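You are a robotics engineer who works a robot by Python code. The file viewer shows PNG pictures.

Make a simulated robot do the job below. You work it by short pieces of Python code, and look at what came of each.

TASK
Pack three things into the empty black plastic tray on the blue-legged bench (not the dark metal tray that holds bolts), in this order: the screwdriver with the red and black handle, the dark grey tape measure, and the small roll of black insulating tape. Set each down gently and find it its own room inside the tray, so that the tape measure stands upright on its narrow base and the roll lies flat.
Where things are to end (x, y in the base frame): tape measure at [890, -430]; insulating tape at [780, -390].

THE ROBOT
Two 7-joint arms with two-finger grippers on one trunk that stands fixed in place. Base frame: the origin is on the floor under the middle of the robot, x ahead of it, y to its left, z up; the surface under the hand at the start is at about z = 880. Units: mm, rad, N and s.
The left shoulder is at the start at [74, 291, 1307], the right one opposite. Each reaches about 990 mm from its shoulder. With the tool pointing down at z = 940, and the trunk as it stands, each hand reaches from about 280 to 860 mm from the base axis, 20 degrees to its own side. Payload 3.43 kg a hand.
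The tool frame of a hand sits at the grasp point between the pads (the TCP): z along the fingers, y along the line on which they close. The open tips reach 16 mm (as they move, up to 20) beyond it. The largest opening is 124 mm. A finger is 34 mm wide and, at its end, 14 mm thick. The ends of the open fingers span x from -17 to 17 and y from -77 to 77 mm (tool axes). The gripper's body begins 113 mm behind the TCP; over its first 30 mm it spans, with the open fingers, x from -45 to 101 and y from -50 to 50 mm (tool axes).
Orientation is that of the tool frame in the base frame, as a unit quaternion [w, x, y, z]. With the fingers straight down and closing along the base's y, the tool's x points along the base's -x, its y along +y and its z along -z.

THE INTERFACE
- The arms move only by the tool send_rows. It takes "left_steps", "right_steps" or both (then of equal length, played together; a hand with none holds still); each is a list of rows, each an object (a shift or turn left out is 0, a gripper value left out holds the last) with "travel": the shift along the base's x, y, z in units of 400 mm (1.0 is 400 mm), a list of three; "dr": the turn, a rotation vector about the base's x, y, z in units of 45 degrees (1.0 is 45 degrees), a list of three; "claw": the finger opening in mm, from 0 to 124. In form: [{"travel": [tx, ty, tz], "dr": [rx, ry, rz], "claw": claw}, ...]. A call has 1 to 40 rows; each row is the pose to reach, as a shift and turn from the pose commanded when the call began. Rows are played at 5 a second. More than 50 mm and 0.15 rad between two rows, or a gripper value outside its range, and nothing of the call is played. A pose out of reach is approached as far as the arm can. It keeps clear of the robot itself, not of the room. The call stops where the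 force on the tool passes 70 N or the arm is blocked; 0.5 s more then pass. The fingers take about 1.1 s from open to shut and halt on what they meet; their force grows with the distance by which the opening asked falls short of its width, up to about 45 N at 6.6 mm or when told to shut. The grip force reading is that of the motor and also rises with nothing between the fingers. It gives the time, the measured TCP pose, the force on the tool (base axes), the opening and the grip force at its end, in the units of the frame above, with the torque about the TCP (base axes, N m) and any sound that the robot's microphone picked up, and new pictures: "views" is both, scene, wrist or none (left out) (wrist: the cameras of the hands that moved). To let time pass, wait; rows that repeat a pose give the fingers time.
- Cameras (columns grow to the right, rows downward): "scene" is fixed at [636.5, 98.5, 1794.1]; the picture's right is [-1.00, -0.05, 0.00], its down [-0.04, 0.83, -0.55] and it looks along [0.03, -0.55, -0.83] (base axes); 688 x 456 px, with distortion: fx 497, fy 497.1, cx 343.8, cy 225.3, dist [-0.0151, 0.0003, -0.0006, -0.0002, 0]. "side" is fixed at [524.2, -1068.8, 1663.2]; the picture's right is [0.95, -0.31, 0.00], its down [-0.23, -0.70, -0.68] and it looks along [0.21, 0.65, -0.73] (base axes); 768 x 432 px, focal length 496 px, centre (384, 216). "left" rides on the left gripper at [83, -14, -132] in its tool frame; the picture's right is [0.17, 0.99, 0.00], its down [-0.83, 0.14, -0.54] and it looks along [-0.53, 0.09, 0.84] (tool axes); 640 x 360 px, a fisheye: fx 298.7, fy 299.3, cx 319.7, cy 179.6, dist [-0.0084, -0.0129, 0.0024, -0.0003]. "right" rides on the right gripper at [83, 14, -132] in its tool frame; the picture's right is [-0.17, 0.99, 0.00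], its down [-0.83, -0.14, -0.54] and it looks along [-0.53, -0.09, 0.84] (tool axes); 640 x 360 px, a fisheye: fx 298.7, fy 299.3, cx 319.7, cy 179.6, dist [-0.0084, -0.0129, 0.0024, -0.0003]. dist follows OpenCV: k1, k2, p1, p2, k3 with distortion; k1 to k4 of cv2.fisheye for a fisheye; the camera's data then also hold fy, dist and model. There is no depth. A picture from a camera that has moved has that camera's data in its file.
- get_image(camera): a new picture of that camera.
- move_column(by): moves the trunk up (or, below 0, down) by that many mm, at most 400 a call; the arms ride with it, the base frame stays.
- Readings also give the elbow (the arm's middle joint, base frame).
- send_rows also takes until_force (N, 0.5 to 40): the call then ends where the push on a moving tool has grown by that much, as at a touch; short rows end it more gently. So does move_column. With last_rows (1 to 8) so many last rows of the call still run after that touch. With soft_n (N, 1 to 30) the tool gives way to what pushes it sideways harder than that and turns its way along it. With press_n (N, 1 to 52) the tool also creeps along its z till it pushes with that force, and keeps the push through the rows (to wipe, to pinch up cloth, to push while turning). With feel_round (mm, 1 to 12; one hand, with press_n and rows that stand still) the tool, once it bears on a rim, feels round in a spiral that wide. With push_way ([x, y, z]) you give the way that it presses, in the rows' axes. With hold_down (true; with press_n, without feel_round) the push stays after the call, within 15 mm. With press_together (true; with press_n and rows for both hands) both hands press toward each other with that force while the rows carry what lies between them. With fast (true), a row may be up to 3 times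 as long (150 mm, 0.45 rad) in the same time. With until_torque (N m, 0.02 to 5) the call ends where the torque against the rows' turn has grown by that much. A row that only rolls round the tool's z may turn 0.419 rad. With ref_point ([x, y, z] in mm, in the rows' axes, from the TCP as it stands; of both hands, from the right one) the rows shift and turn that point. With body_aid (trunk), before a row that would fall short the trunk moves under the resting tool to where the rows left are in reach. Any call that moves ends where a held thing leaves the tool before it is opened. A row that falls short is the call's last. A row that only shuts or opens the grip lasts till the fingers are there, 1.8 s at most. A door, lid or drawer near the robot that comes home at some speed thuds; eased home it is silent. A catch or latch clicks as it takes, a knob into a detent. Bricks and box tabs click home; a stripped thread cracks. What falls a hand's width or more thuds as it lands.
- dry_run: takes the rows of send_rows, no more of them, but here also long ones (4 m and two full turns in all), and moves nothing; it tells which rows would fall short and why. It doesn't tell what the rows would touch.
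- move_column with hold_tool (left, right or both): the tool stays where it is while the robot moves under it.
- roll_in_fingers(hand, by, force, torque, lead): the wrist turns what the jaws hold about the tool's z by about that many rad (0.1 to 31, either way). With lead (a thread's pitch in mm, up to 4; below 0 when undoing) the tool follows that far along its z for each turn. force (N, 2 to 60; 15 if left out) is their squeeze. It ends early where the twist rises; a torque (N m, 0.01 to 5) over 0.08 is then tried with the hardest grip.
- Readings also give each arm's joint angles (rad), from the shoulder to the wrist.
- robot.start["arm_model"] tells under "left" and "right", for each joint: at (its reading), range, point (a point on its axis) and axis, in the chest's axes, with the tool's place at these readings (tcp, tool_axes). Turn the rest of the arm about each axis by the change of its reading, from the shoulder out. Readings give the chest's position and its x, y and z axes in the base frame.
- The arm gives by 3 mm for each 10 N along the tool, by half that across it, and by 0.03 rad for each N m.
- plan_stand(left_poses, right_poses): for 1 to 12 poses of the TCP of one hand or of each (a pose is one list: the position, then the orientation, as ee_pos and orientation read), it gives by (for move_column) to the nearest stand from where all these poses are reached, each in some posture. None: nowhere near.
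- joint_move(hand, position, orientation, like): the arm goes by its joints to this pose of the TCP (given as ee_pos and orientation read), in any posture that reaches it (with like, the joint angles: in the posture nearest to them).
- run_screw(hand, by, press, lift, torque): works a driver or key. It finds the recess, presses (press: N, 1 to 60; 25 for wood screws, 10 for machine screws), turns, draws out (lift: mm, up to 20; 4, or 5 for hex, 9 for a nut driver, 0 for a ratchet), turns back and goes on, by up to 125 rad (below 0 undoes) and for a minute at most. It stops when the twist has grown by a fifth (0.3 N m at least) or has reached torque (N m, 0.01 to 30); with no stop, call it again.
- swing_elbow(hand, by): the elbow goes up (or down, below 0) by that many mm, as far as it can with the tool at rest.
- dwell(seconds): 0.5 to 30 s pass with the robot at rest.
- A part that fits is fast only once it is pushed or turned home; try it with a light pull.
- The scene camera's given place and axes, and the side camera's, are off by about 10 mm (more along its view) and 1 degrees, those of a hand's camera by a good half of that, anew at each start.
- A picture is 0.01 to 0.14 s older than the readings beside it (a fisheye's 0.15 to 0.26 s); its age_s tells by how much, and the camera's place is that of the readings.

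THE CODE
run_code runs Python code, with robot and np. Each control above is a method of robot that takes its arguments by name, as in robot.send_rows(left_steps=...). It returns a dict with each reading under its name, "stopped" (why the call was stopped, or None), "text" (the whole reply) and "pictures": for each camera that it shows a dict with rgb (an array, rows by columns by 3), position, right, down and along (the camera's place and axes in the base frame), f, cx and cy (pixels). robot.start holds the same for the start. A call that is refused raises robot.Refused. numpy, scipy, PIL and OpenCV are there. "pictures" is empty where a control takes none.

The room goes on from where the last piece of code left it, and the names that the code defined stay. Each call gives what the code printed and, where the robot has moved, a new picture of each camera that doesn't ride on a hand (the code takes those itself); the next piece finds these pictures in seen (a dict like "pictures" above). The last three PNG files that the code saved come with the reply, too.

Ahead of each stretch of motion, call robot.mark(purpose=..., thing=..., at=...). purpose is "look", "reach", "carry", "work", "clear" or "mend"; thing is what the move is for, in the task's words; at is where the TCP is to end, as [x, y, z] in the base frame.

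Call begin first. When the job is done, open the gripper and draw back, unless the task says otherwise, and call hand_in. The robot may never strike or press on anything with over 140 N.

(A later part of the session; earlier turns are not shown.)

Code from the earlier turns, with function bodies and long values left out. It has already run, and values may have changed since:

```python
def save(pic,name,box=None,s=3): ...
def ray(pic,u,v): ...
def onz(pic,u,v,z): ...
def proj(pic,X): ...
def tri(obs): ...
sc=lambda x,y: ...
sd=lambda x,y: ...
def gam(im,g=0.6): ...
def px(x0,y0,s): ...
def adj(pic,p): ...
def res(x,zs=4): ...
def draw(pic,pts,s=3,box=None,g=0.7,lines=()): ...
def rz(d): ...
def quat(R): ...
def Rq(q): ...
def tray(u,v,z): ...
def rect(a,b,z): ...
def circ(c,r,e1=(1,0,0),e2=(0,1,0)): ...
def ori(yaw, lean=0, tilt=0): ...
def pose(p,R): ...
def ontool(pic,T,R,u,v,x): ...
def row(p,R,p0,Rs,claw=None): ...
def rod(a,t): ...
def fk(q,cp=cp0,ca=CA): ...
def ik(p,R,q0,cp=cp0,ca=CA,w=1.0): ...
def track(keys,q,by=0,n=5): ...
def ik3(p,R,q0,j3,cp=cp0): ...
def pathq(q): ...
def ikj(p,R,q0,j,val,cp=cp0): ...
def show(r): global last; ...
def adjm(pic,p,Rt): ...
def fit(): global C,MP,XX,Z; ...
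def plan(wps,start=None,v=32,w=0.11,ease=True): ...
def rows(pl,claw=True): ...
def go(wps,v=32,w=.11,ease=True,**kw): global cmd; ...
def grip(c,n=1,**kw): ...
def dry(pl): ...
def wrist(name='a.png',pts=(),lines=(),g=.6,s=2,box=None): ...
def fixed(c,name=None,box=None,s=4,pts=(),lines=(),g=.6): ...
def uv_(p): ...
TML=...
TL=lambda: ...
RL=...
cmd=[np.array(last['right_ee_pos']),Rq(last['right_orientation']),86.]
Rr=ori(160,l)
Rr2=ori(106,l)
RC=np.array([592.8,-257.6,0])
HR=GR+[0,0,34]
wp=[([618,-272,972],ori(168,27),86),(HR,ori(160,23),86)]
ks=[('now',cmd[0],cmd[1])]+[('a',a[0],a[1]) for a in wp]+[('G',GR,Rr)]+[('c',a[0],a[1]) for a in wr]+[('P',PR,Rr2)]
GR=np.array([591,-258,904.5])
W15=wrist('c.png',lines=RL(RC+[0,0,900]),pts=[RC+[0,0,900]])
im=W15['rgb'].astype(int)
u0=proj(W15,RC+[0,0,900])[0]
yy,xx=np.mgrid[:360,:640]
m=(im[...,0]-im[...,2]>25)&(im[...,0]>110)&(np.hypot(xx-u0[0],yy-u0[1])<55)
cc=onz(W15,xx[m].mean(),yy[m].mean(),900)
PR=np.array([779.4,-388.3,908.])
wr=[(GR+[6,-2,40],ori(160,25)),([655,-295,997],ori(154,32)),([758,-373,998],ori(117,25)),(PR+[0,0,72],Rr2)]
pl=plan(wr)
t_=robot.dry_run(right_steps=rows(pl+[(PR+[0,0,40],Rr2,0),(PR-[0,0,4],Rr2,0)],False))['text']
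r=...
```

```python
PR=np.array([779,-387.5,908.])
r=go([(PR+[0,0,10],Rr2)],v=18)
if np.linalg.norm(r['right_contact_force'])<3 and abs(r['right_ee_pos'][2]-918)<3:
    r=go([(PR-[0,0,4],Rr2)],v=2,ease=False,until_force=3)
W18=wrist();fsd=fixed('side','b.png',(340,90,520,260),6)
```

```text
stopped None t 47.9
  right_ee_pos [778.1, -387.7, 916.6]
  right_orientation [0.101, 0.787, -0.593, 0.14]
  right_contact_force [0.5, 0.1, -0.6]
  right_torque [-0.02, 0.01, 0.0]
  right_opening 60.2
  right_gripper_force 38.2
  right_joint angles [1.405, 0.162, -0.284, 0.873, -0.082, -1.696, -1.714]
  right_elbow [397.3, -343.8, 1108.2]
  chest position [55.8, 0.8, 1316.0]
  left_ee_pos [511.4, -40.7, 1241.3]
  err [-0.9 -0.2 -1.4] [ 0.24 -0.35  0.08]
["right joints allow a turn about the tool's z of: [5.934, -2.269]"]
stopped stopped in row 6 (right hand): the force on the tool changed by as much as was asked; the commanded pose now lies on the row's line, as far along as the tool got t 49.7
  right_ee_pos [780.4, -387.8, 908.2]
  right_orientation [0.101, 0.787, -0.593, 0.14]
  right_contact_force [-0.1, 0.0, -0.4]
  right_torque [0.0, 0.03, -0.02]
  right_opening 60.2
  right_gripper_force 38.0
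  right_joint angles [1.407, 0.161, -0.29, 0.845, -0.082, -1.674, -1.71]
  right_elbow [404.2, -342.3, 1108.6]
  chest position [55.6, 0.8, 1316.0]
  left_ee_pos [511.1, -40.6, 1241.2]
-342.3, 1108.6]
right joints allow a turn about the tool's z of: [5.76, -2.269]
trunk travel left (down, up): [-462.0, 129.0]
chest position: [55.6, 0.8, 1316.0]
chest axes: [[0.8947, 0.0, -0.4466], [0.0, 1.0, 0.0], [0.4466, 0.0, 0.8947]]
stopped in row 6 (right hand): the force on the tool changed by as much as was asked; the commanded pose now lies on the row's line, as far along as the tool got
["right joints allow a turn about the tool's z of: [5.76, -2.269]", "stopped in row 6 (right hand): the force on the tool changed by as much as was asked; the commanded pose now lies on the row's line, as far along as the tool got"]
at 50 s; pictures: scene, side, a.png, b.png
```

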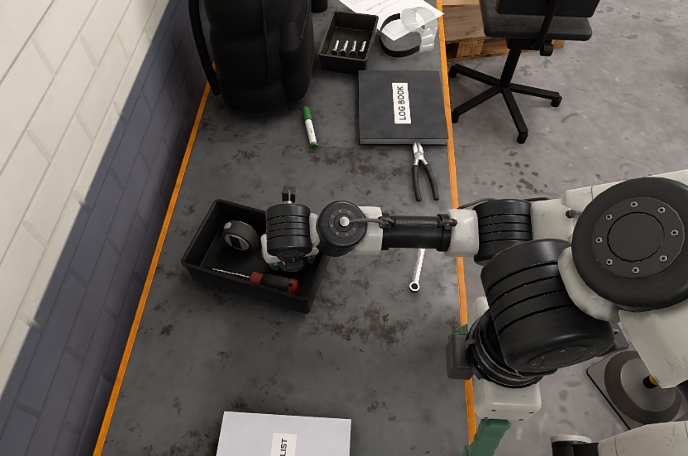

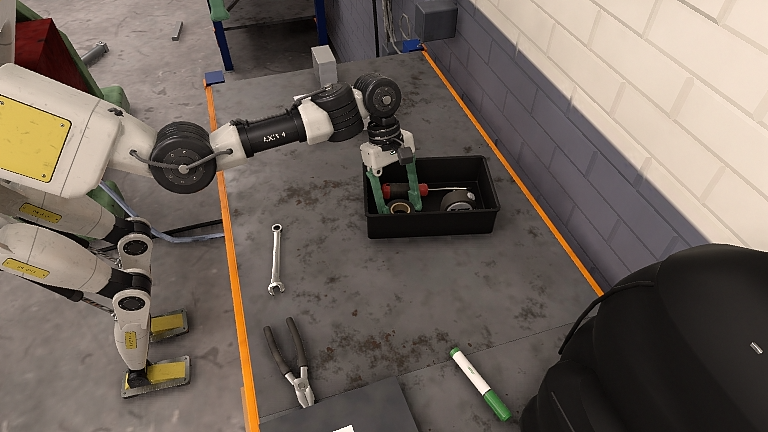

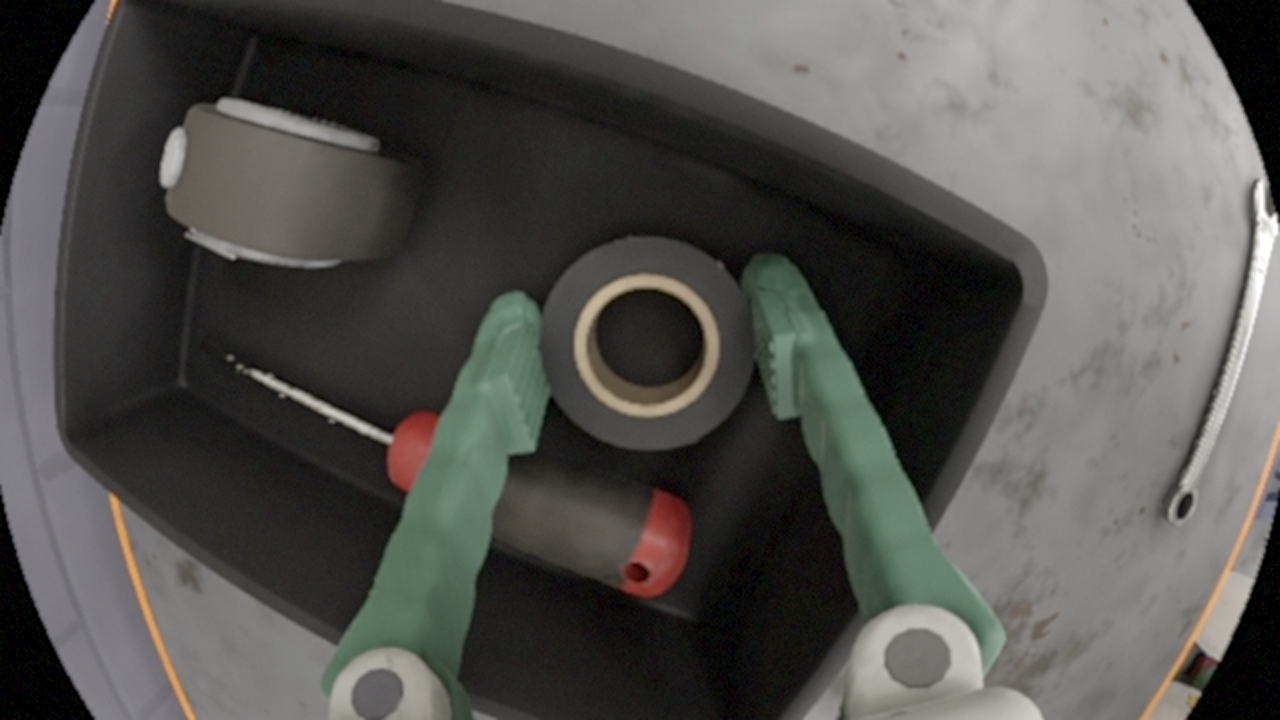

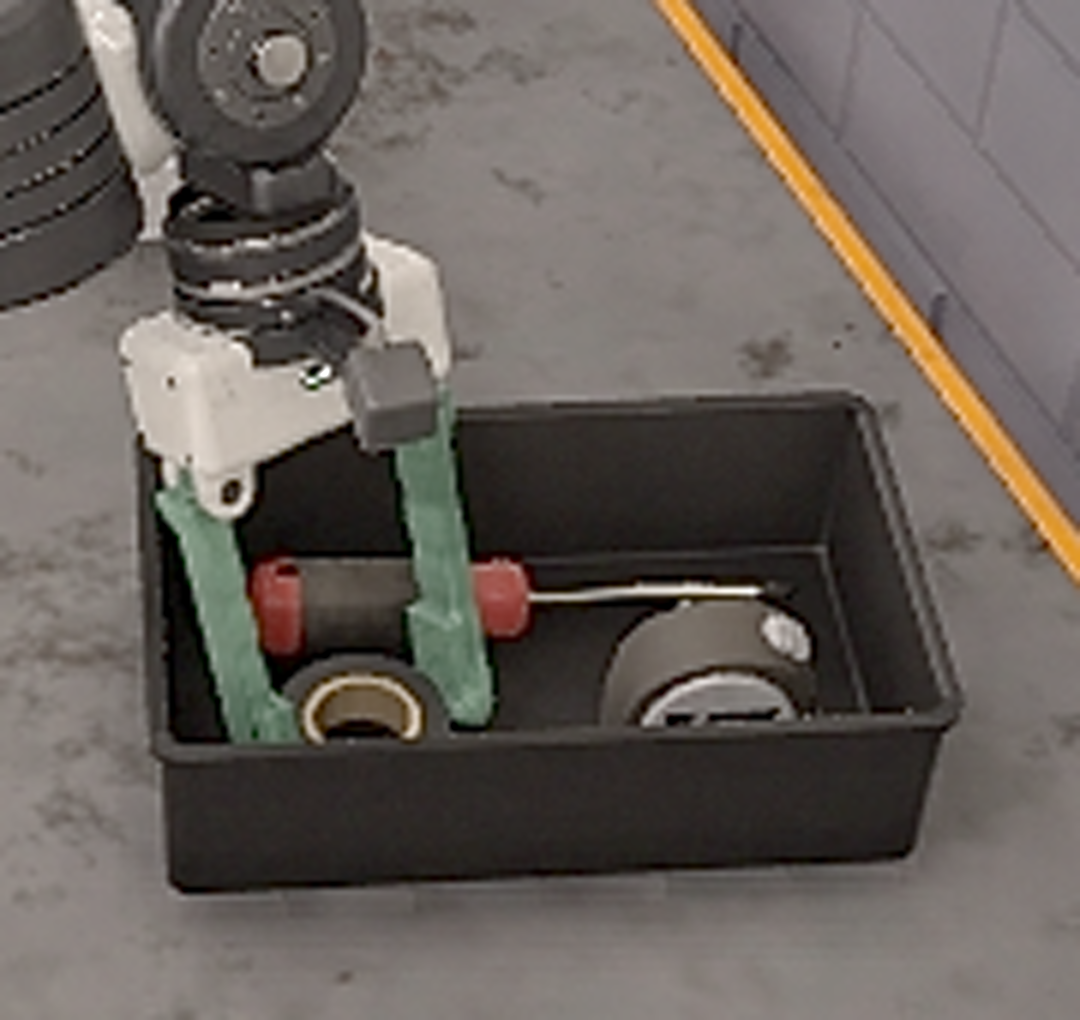

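```python
c0=cmd[0].copy();END=np.array([725,-410,1075.])
wp=[(c0+[0,0,50],Rr2,72),([772,-390,1010],ori(112,26,4),80),(END,ori(122,36,14),124)]
track([('now',c0,cmd[1])]+[('a',a[0],a[1]) for a in wp],np.array(last['right_joint angles']))
t_=robot.dry_run(right_steps=rows(plan(wp),False))['text'];print(t_)
if t_.startswith('every'):
    robot.mark(purpose='clear',thing='small roll of black insulating tape',at=END.tolist())
    r=grip(72);r=go(wp)
    e2=rz(-14).apply([1,0,0]);n2=rz(-14).apply([0,1,0]);LL=RL([780,-390,904])+TML(np.array([890,-430,921]),e2,n2)
    W19=wrist(lines=LL);fsd=fixed('side','b.png',(340,110,520,260),6,lines=LL);fsc=fixed('scene','c.png',(170,180,350,330),6,lines=LL)
```

```text
now [ 1.55  0.19 -0.28  0.61 -0.84 -1.56 -1.02] 0.0 [ 424. -355. 1157.]
   a [ 1.57  0.17 -0.15  0.69 -0.89 -1.72 -1.04] 0.0 0.04 [ 428. -350. 1164.]
   a [ 1.38  0.2  -0.25  1.18 -0.28 -1.86 -1.65] 0.0 0.19 [ 394. -361. 1101.]
   a [ 1.18  0.31 -0.22  1.7  -0.19 -1.89 -1.83] 0.0 0.13 [ 341. -404. 1051.]
every row is in reach
stopped None t 50.2
  right_ee_pos [780.3, -387.8, 908.2]
  right_orientation [0.101, 0.787, -0.593, 0.14]
  right_contact_force [-0.1, -0.4, -1.6]
  right_torque [-0.02, 0.02, -0.01]
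  right_opening 72.2
  right_gripper_force 0.0
  right_joint angles [1.407, 0.161, -0.29, 0.846, -0.082, -1.674, -1.709]
  right_elbow [404.2, -342.3, 1108.6]
  chest position [55.6, 0.8, 1316.0]
  left_ee_pos [511.2, -40.7, 1241.3]
["right joints allow a turn about the tool's z of: [5.76, -2.269]"]
stopped None t 52.2
  right_ee_pos [722.6, -411.6, 1076.3]
  right_orientation [0.047, 0.808, -0.49, 0.323]
  right_contact_force [-1.4, -0.5, 0.3]
  right_torque [-0.03, -0.01, -0.01]
  right_opening 124.1
  right_gripper_force 0.0
  right_joint angles [1.18, 0.305, -0.19, 1.705, -0.229, -1.89, -1.812]
  right_elbow [341.0, -399.9, 1047.3]
  chest position [55.4, 0.6, 1316.0]
  left_ee_pos [511.0, -40.9, 1241.4]
  err [-2.4 -1.6  1.3] [0.09 0.14 0.09]
["right joints allow a turn about the tool's z of: [5.585, -1.571]"]
at 52 s; pictures: scene, side, a.png, b.png, c.png
```

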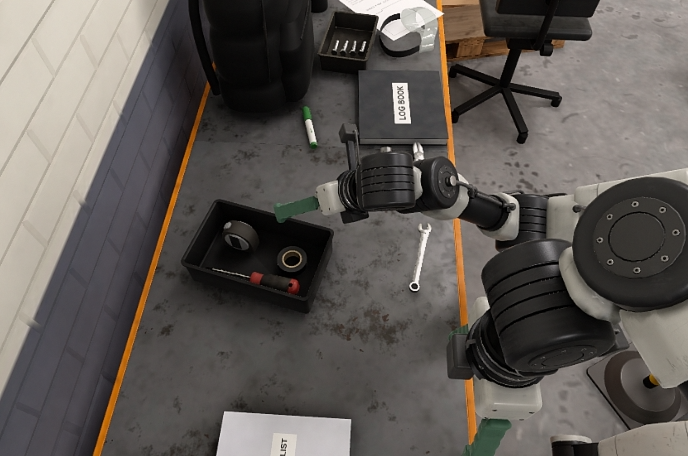

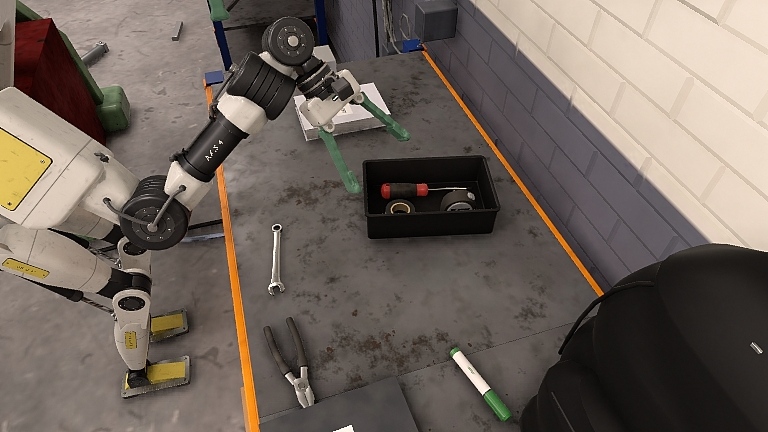

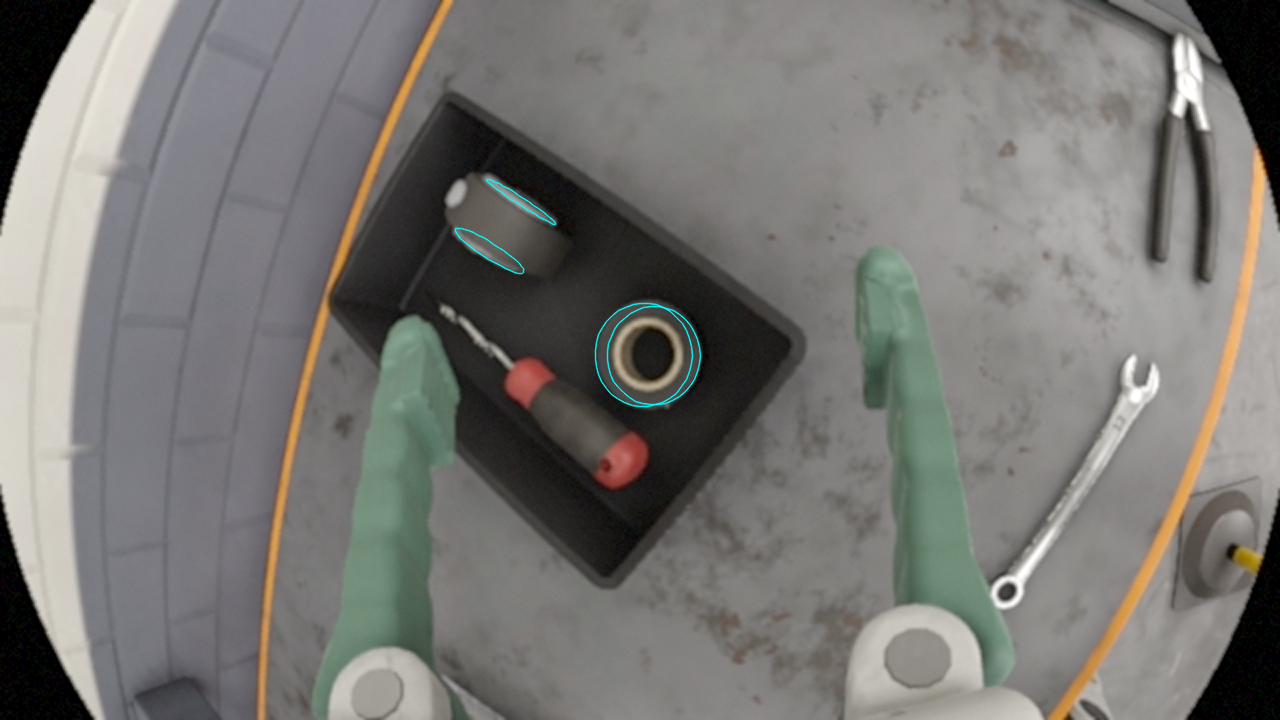

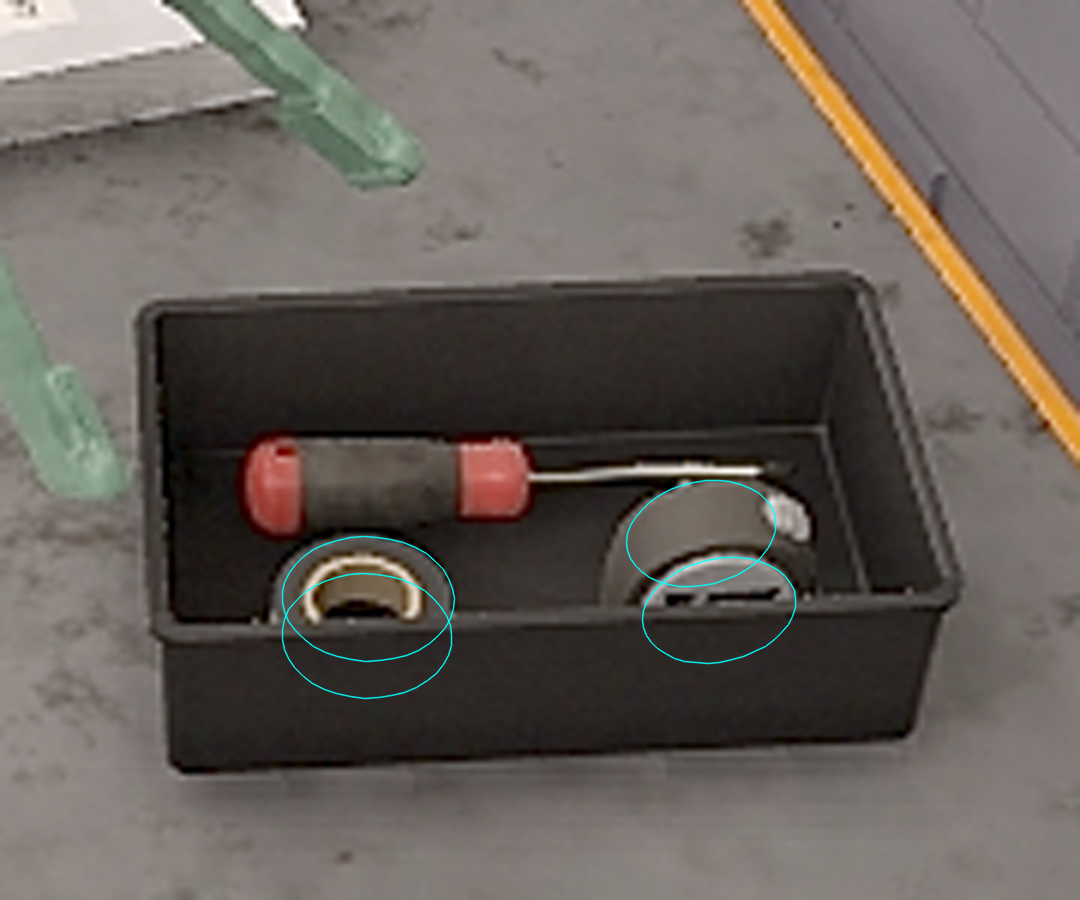

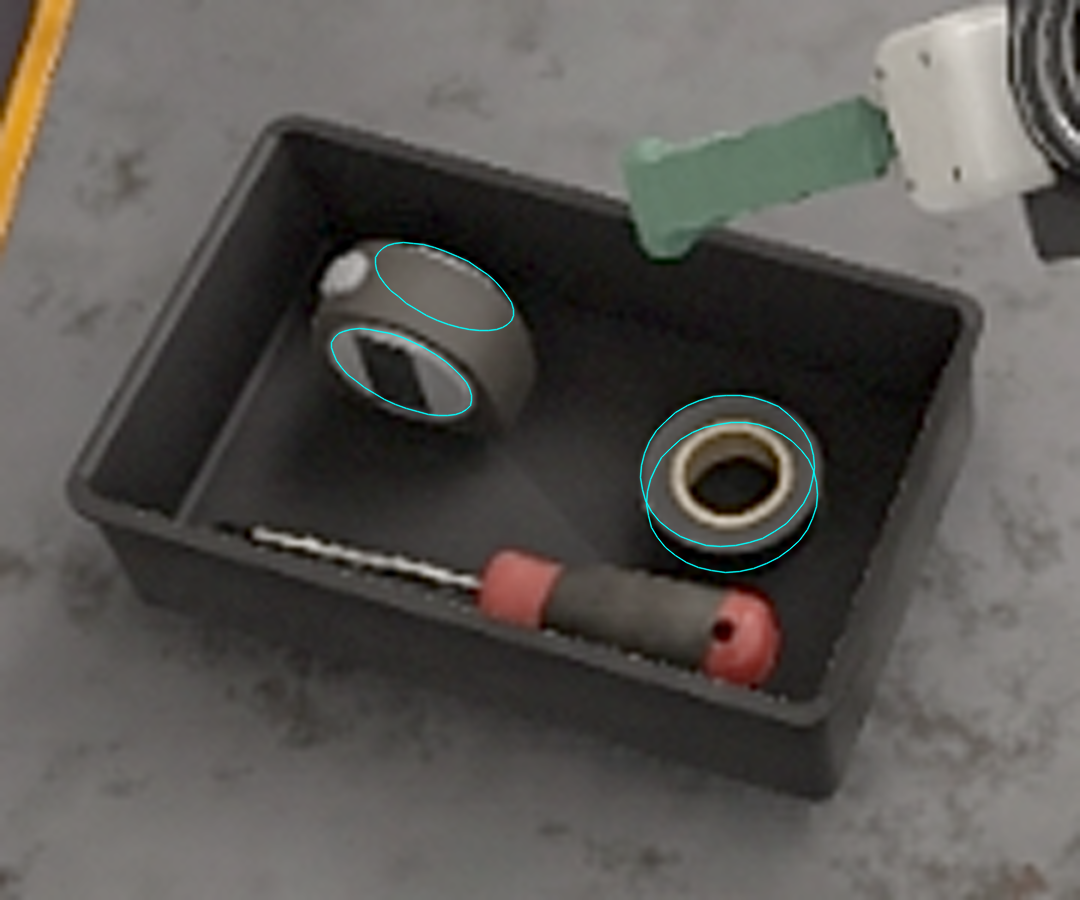

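Request:
hand_in()

```text
Handed in.
```

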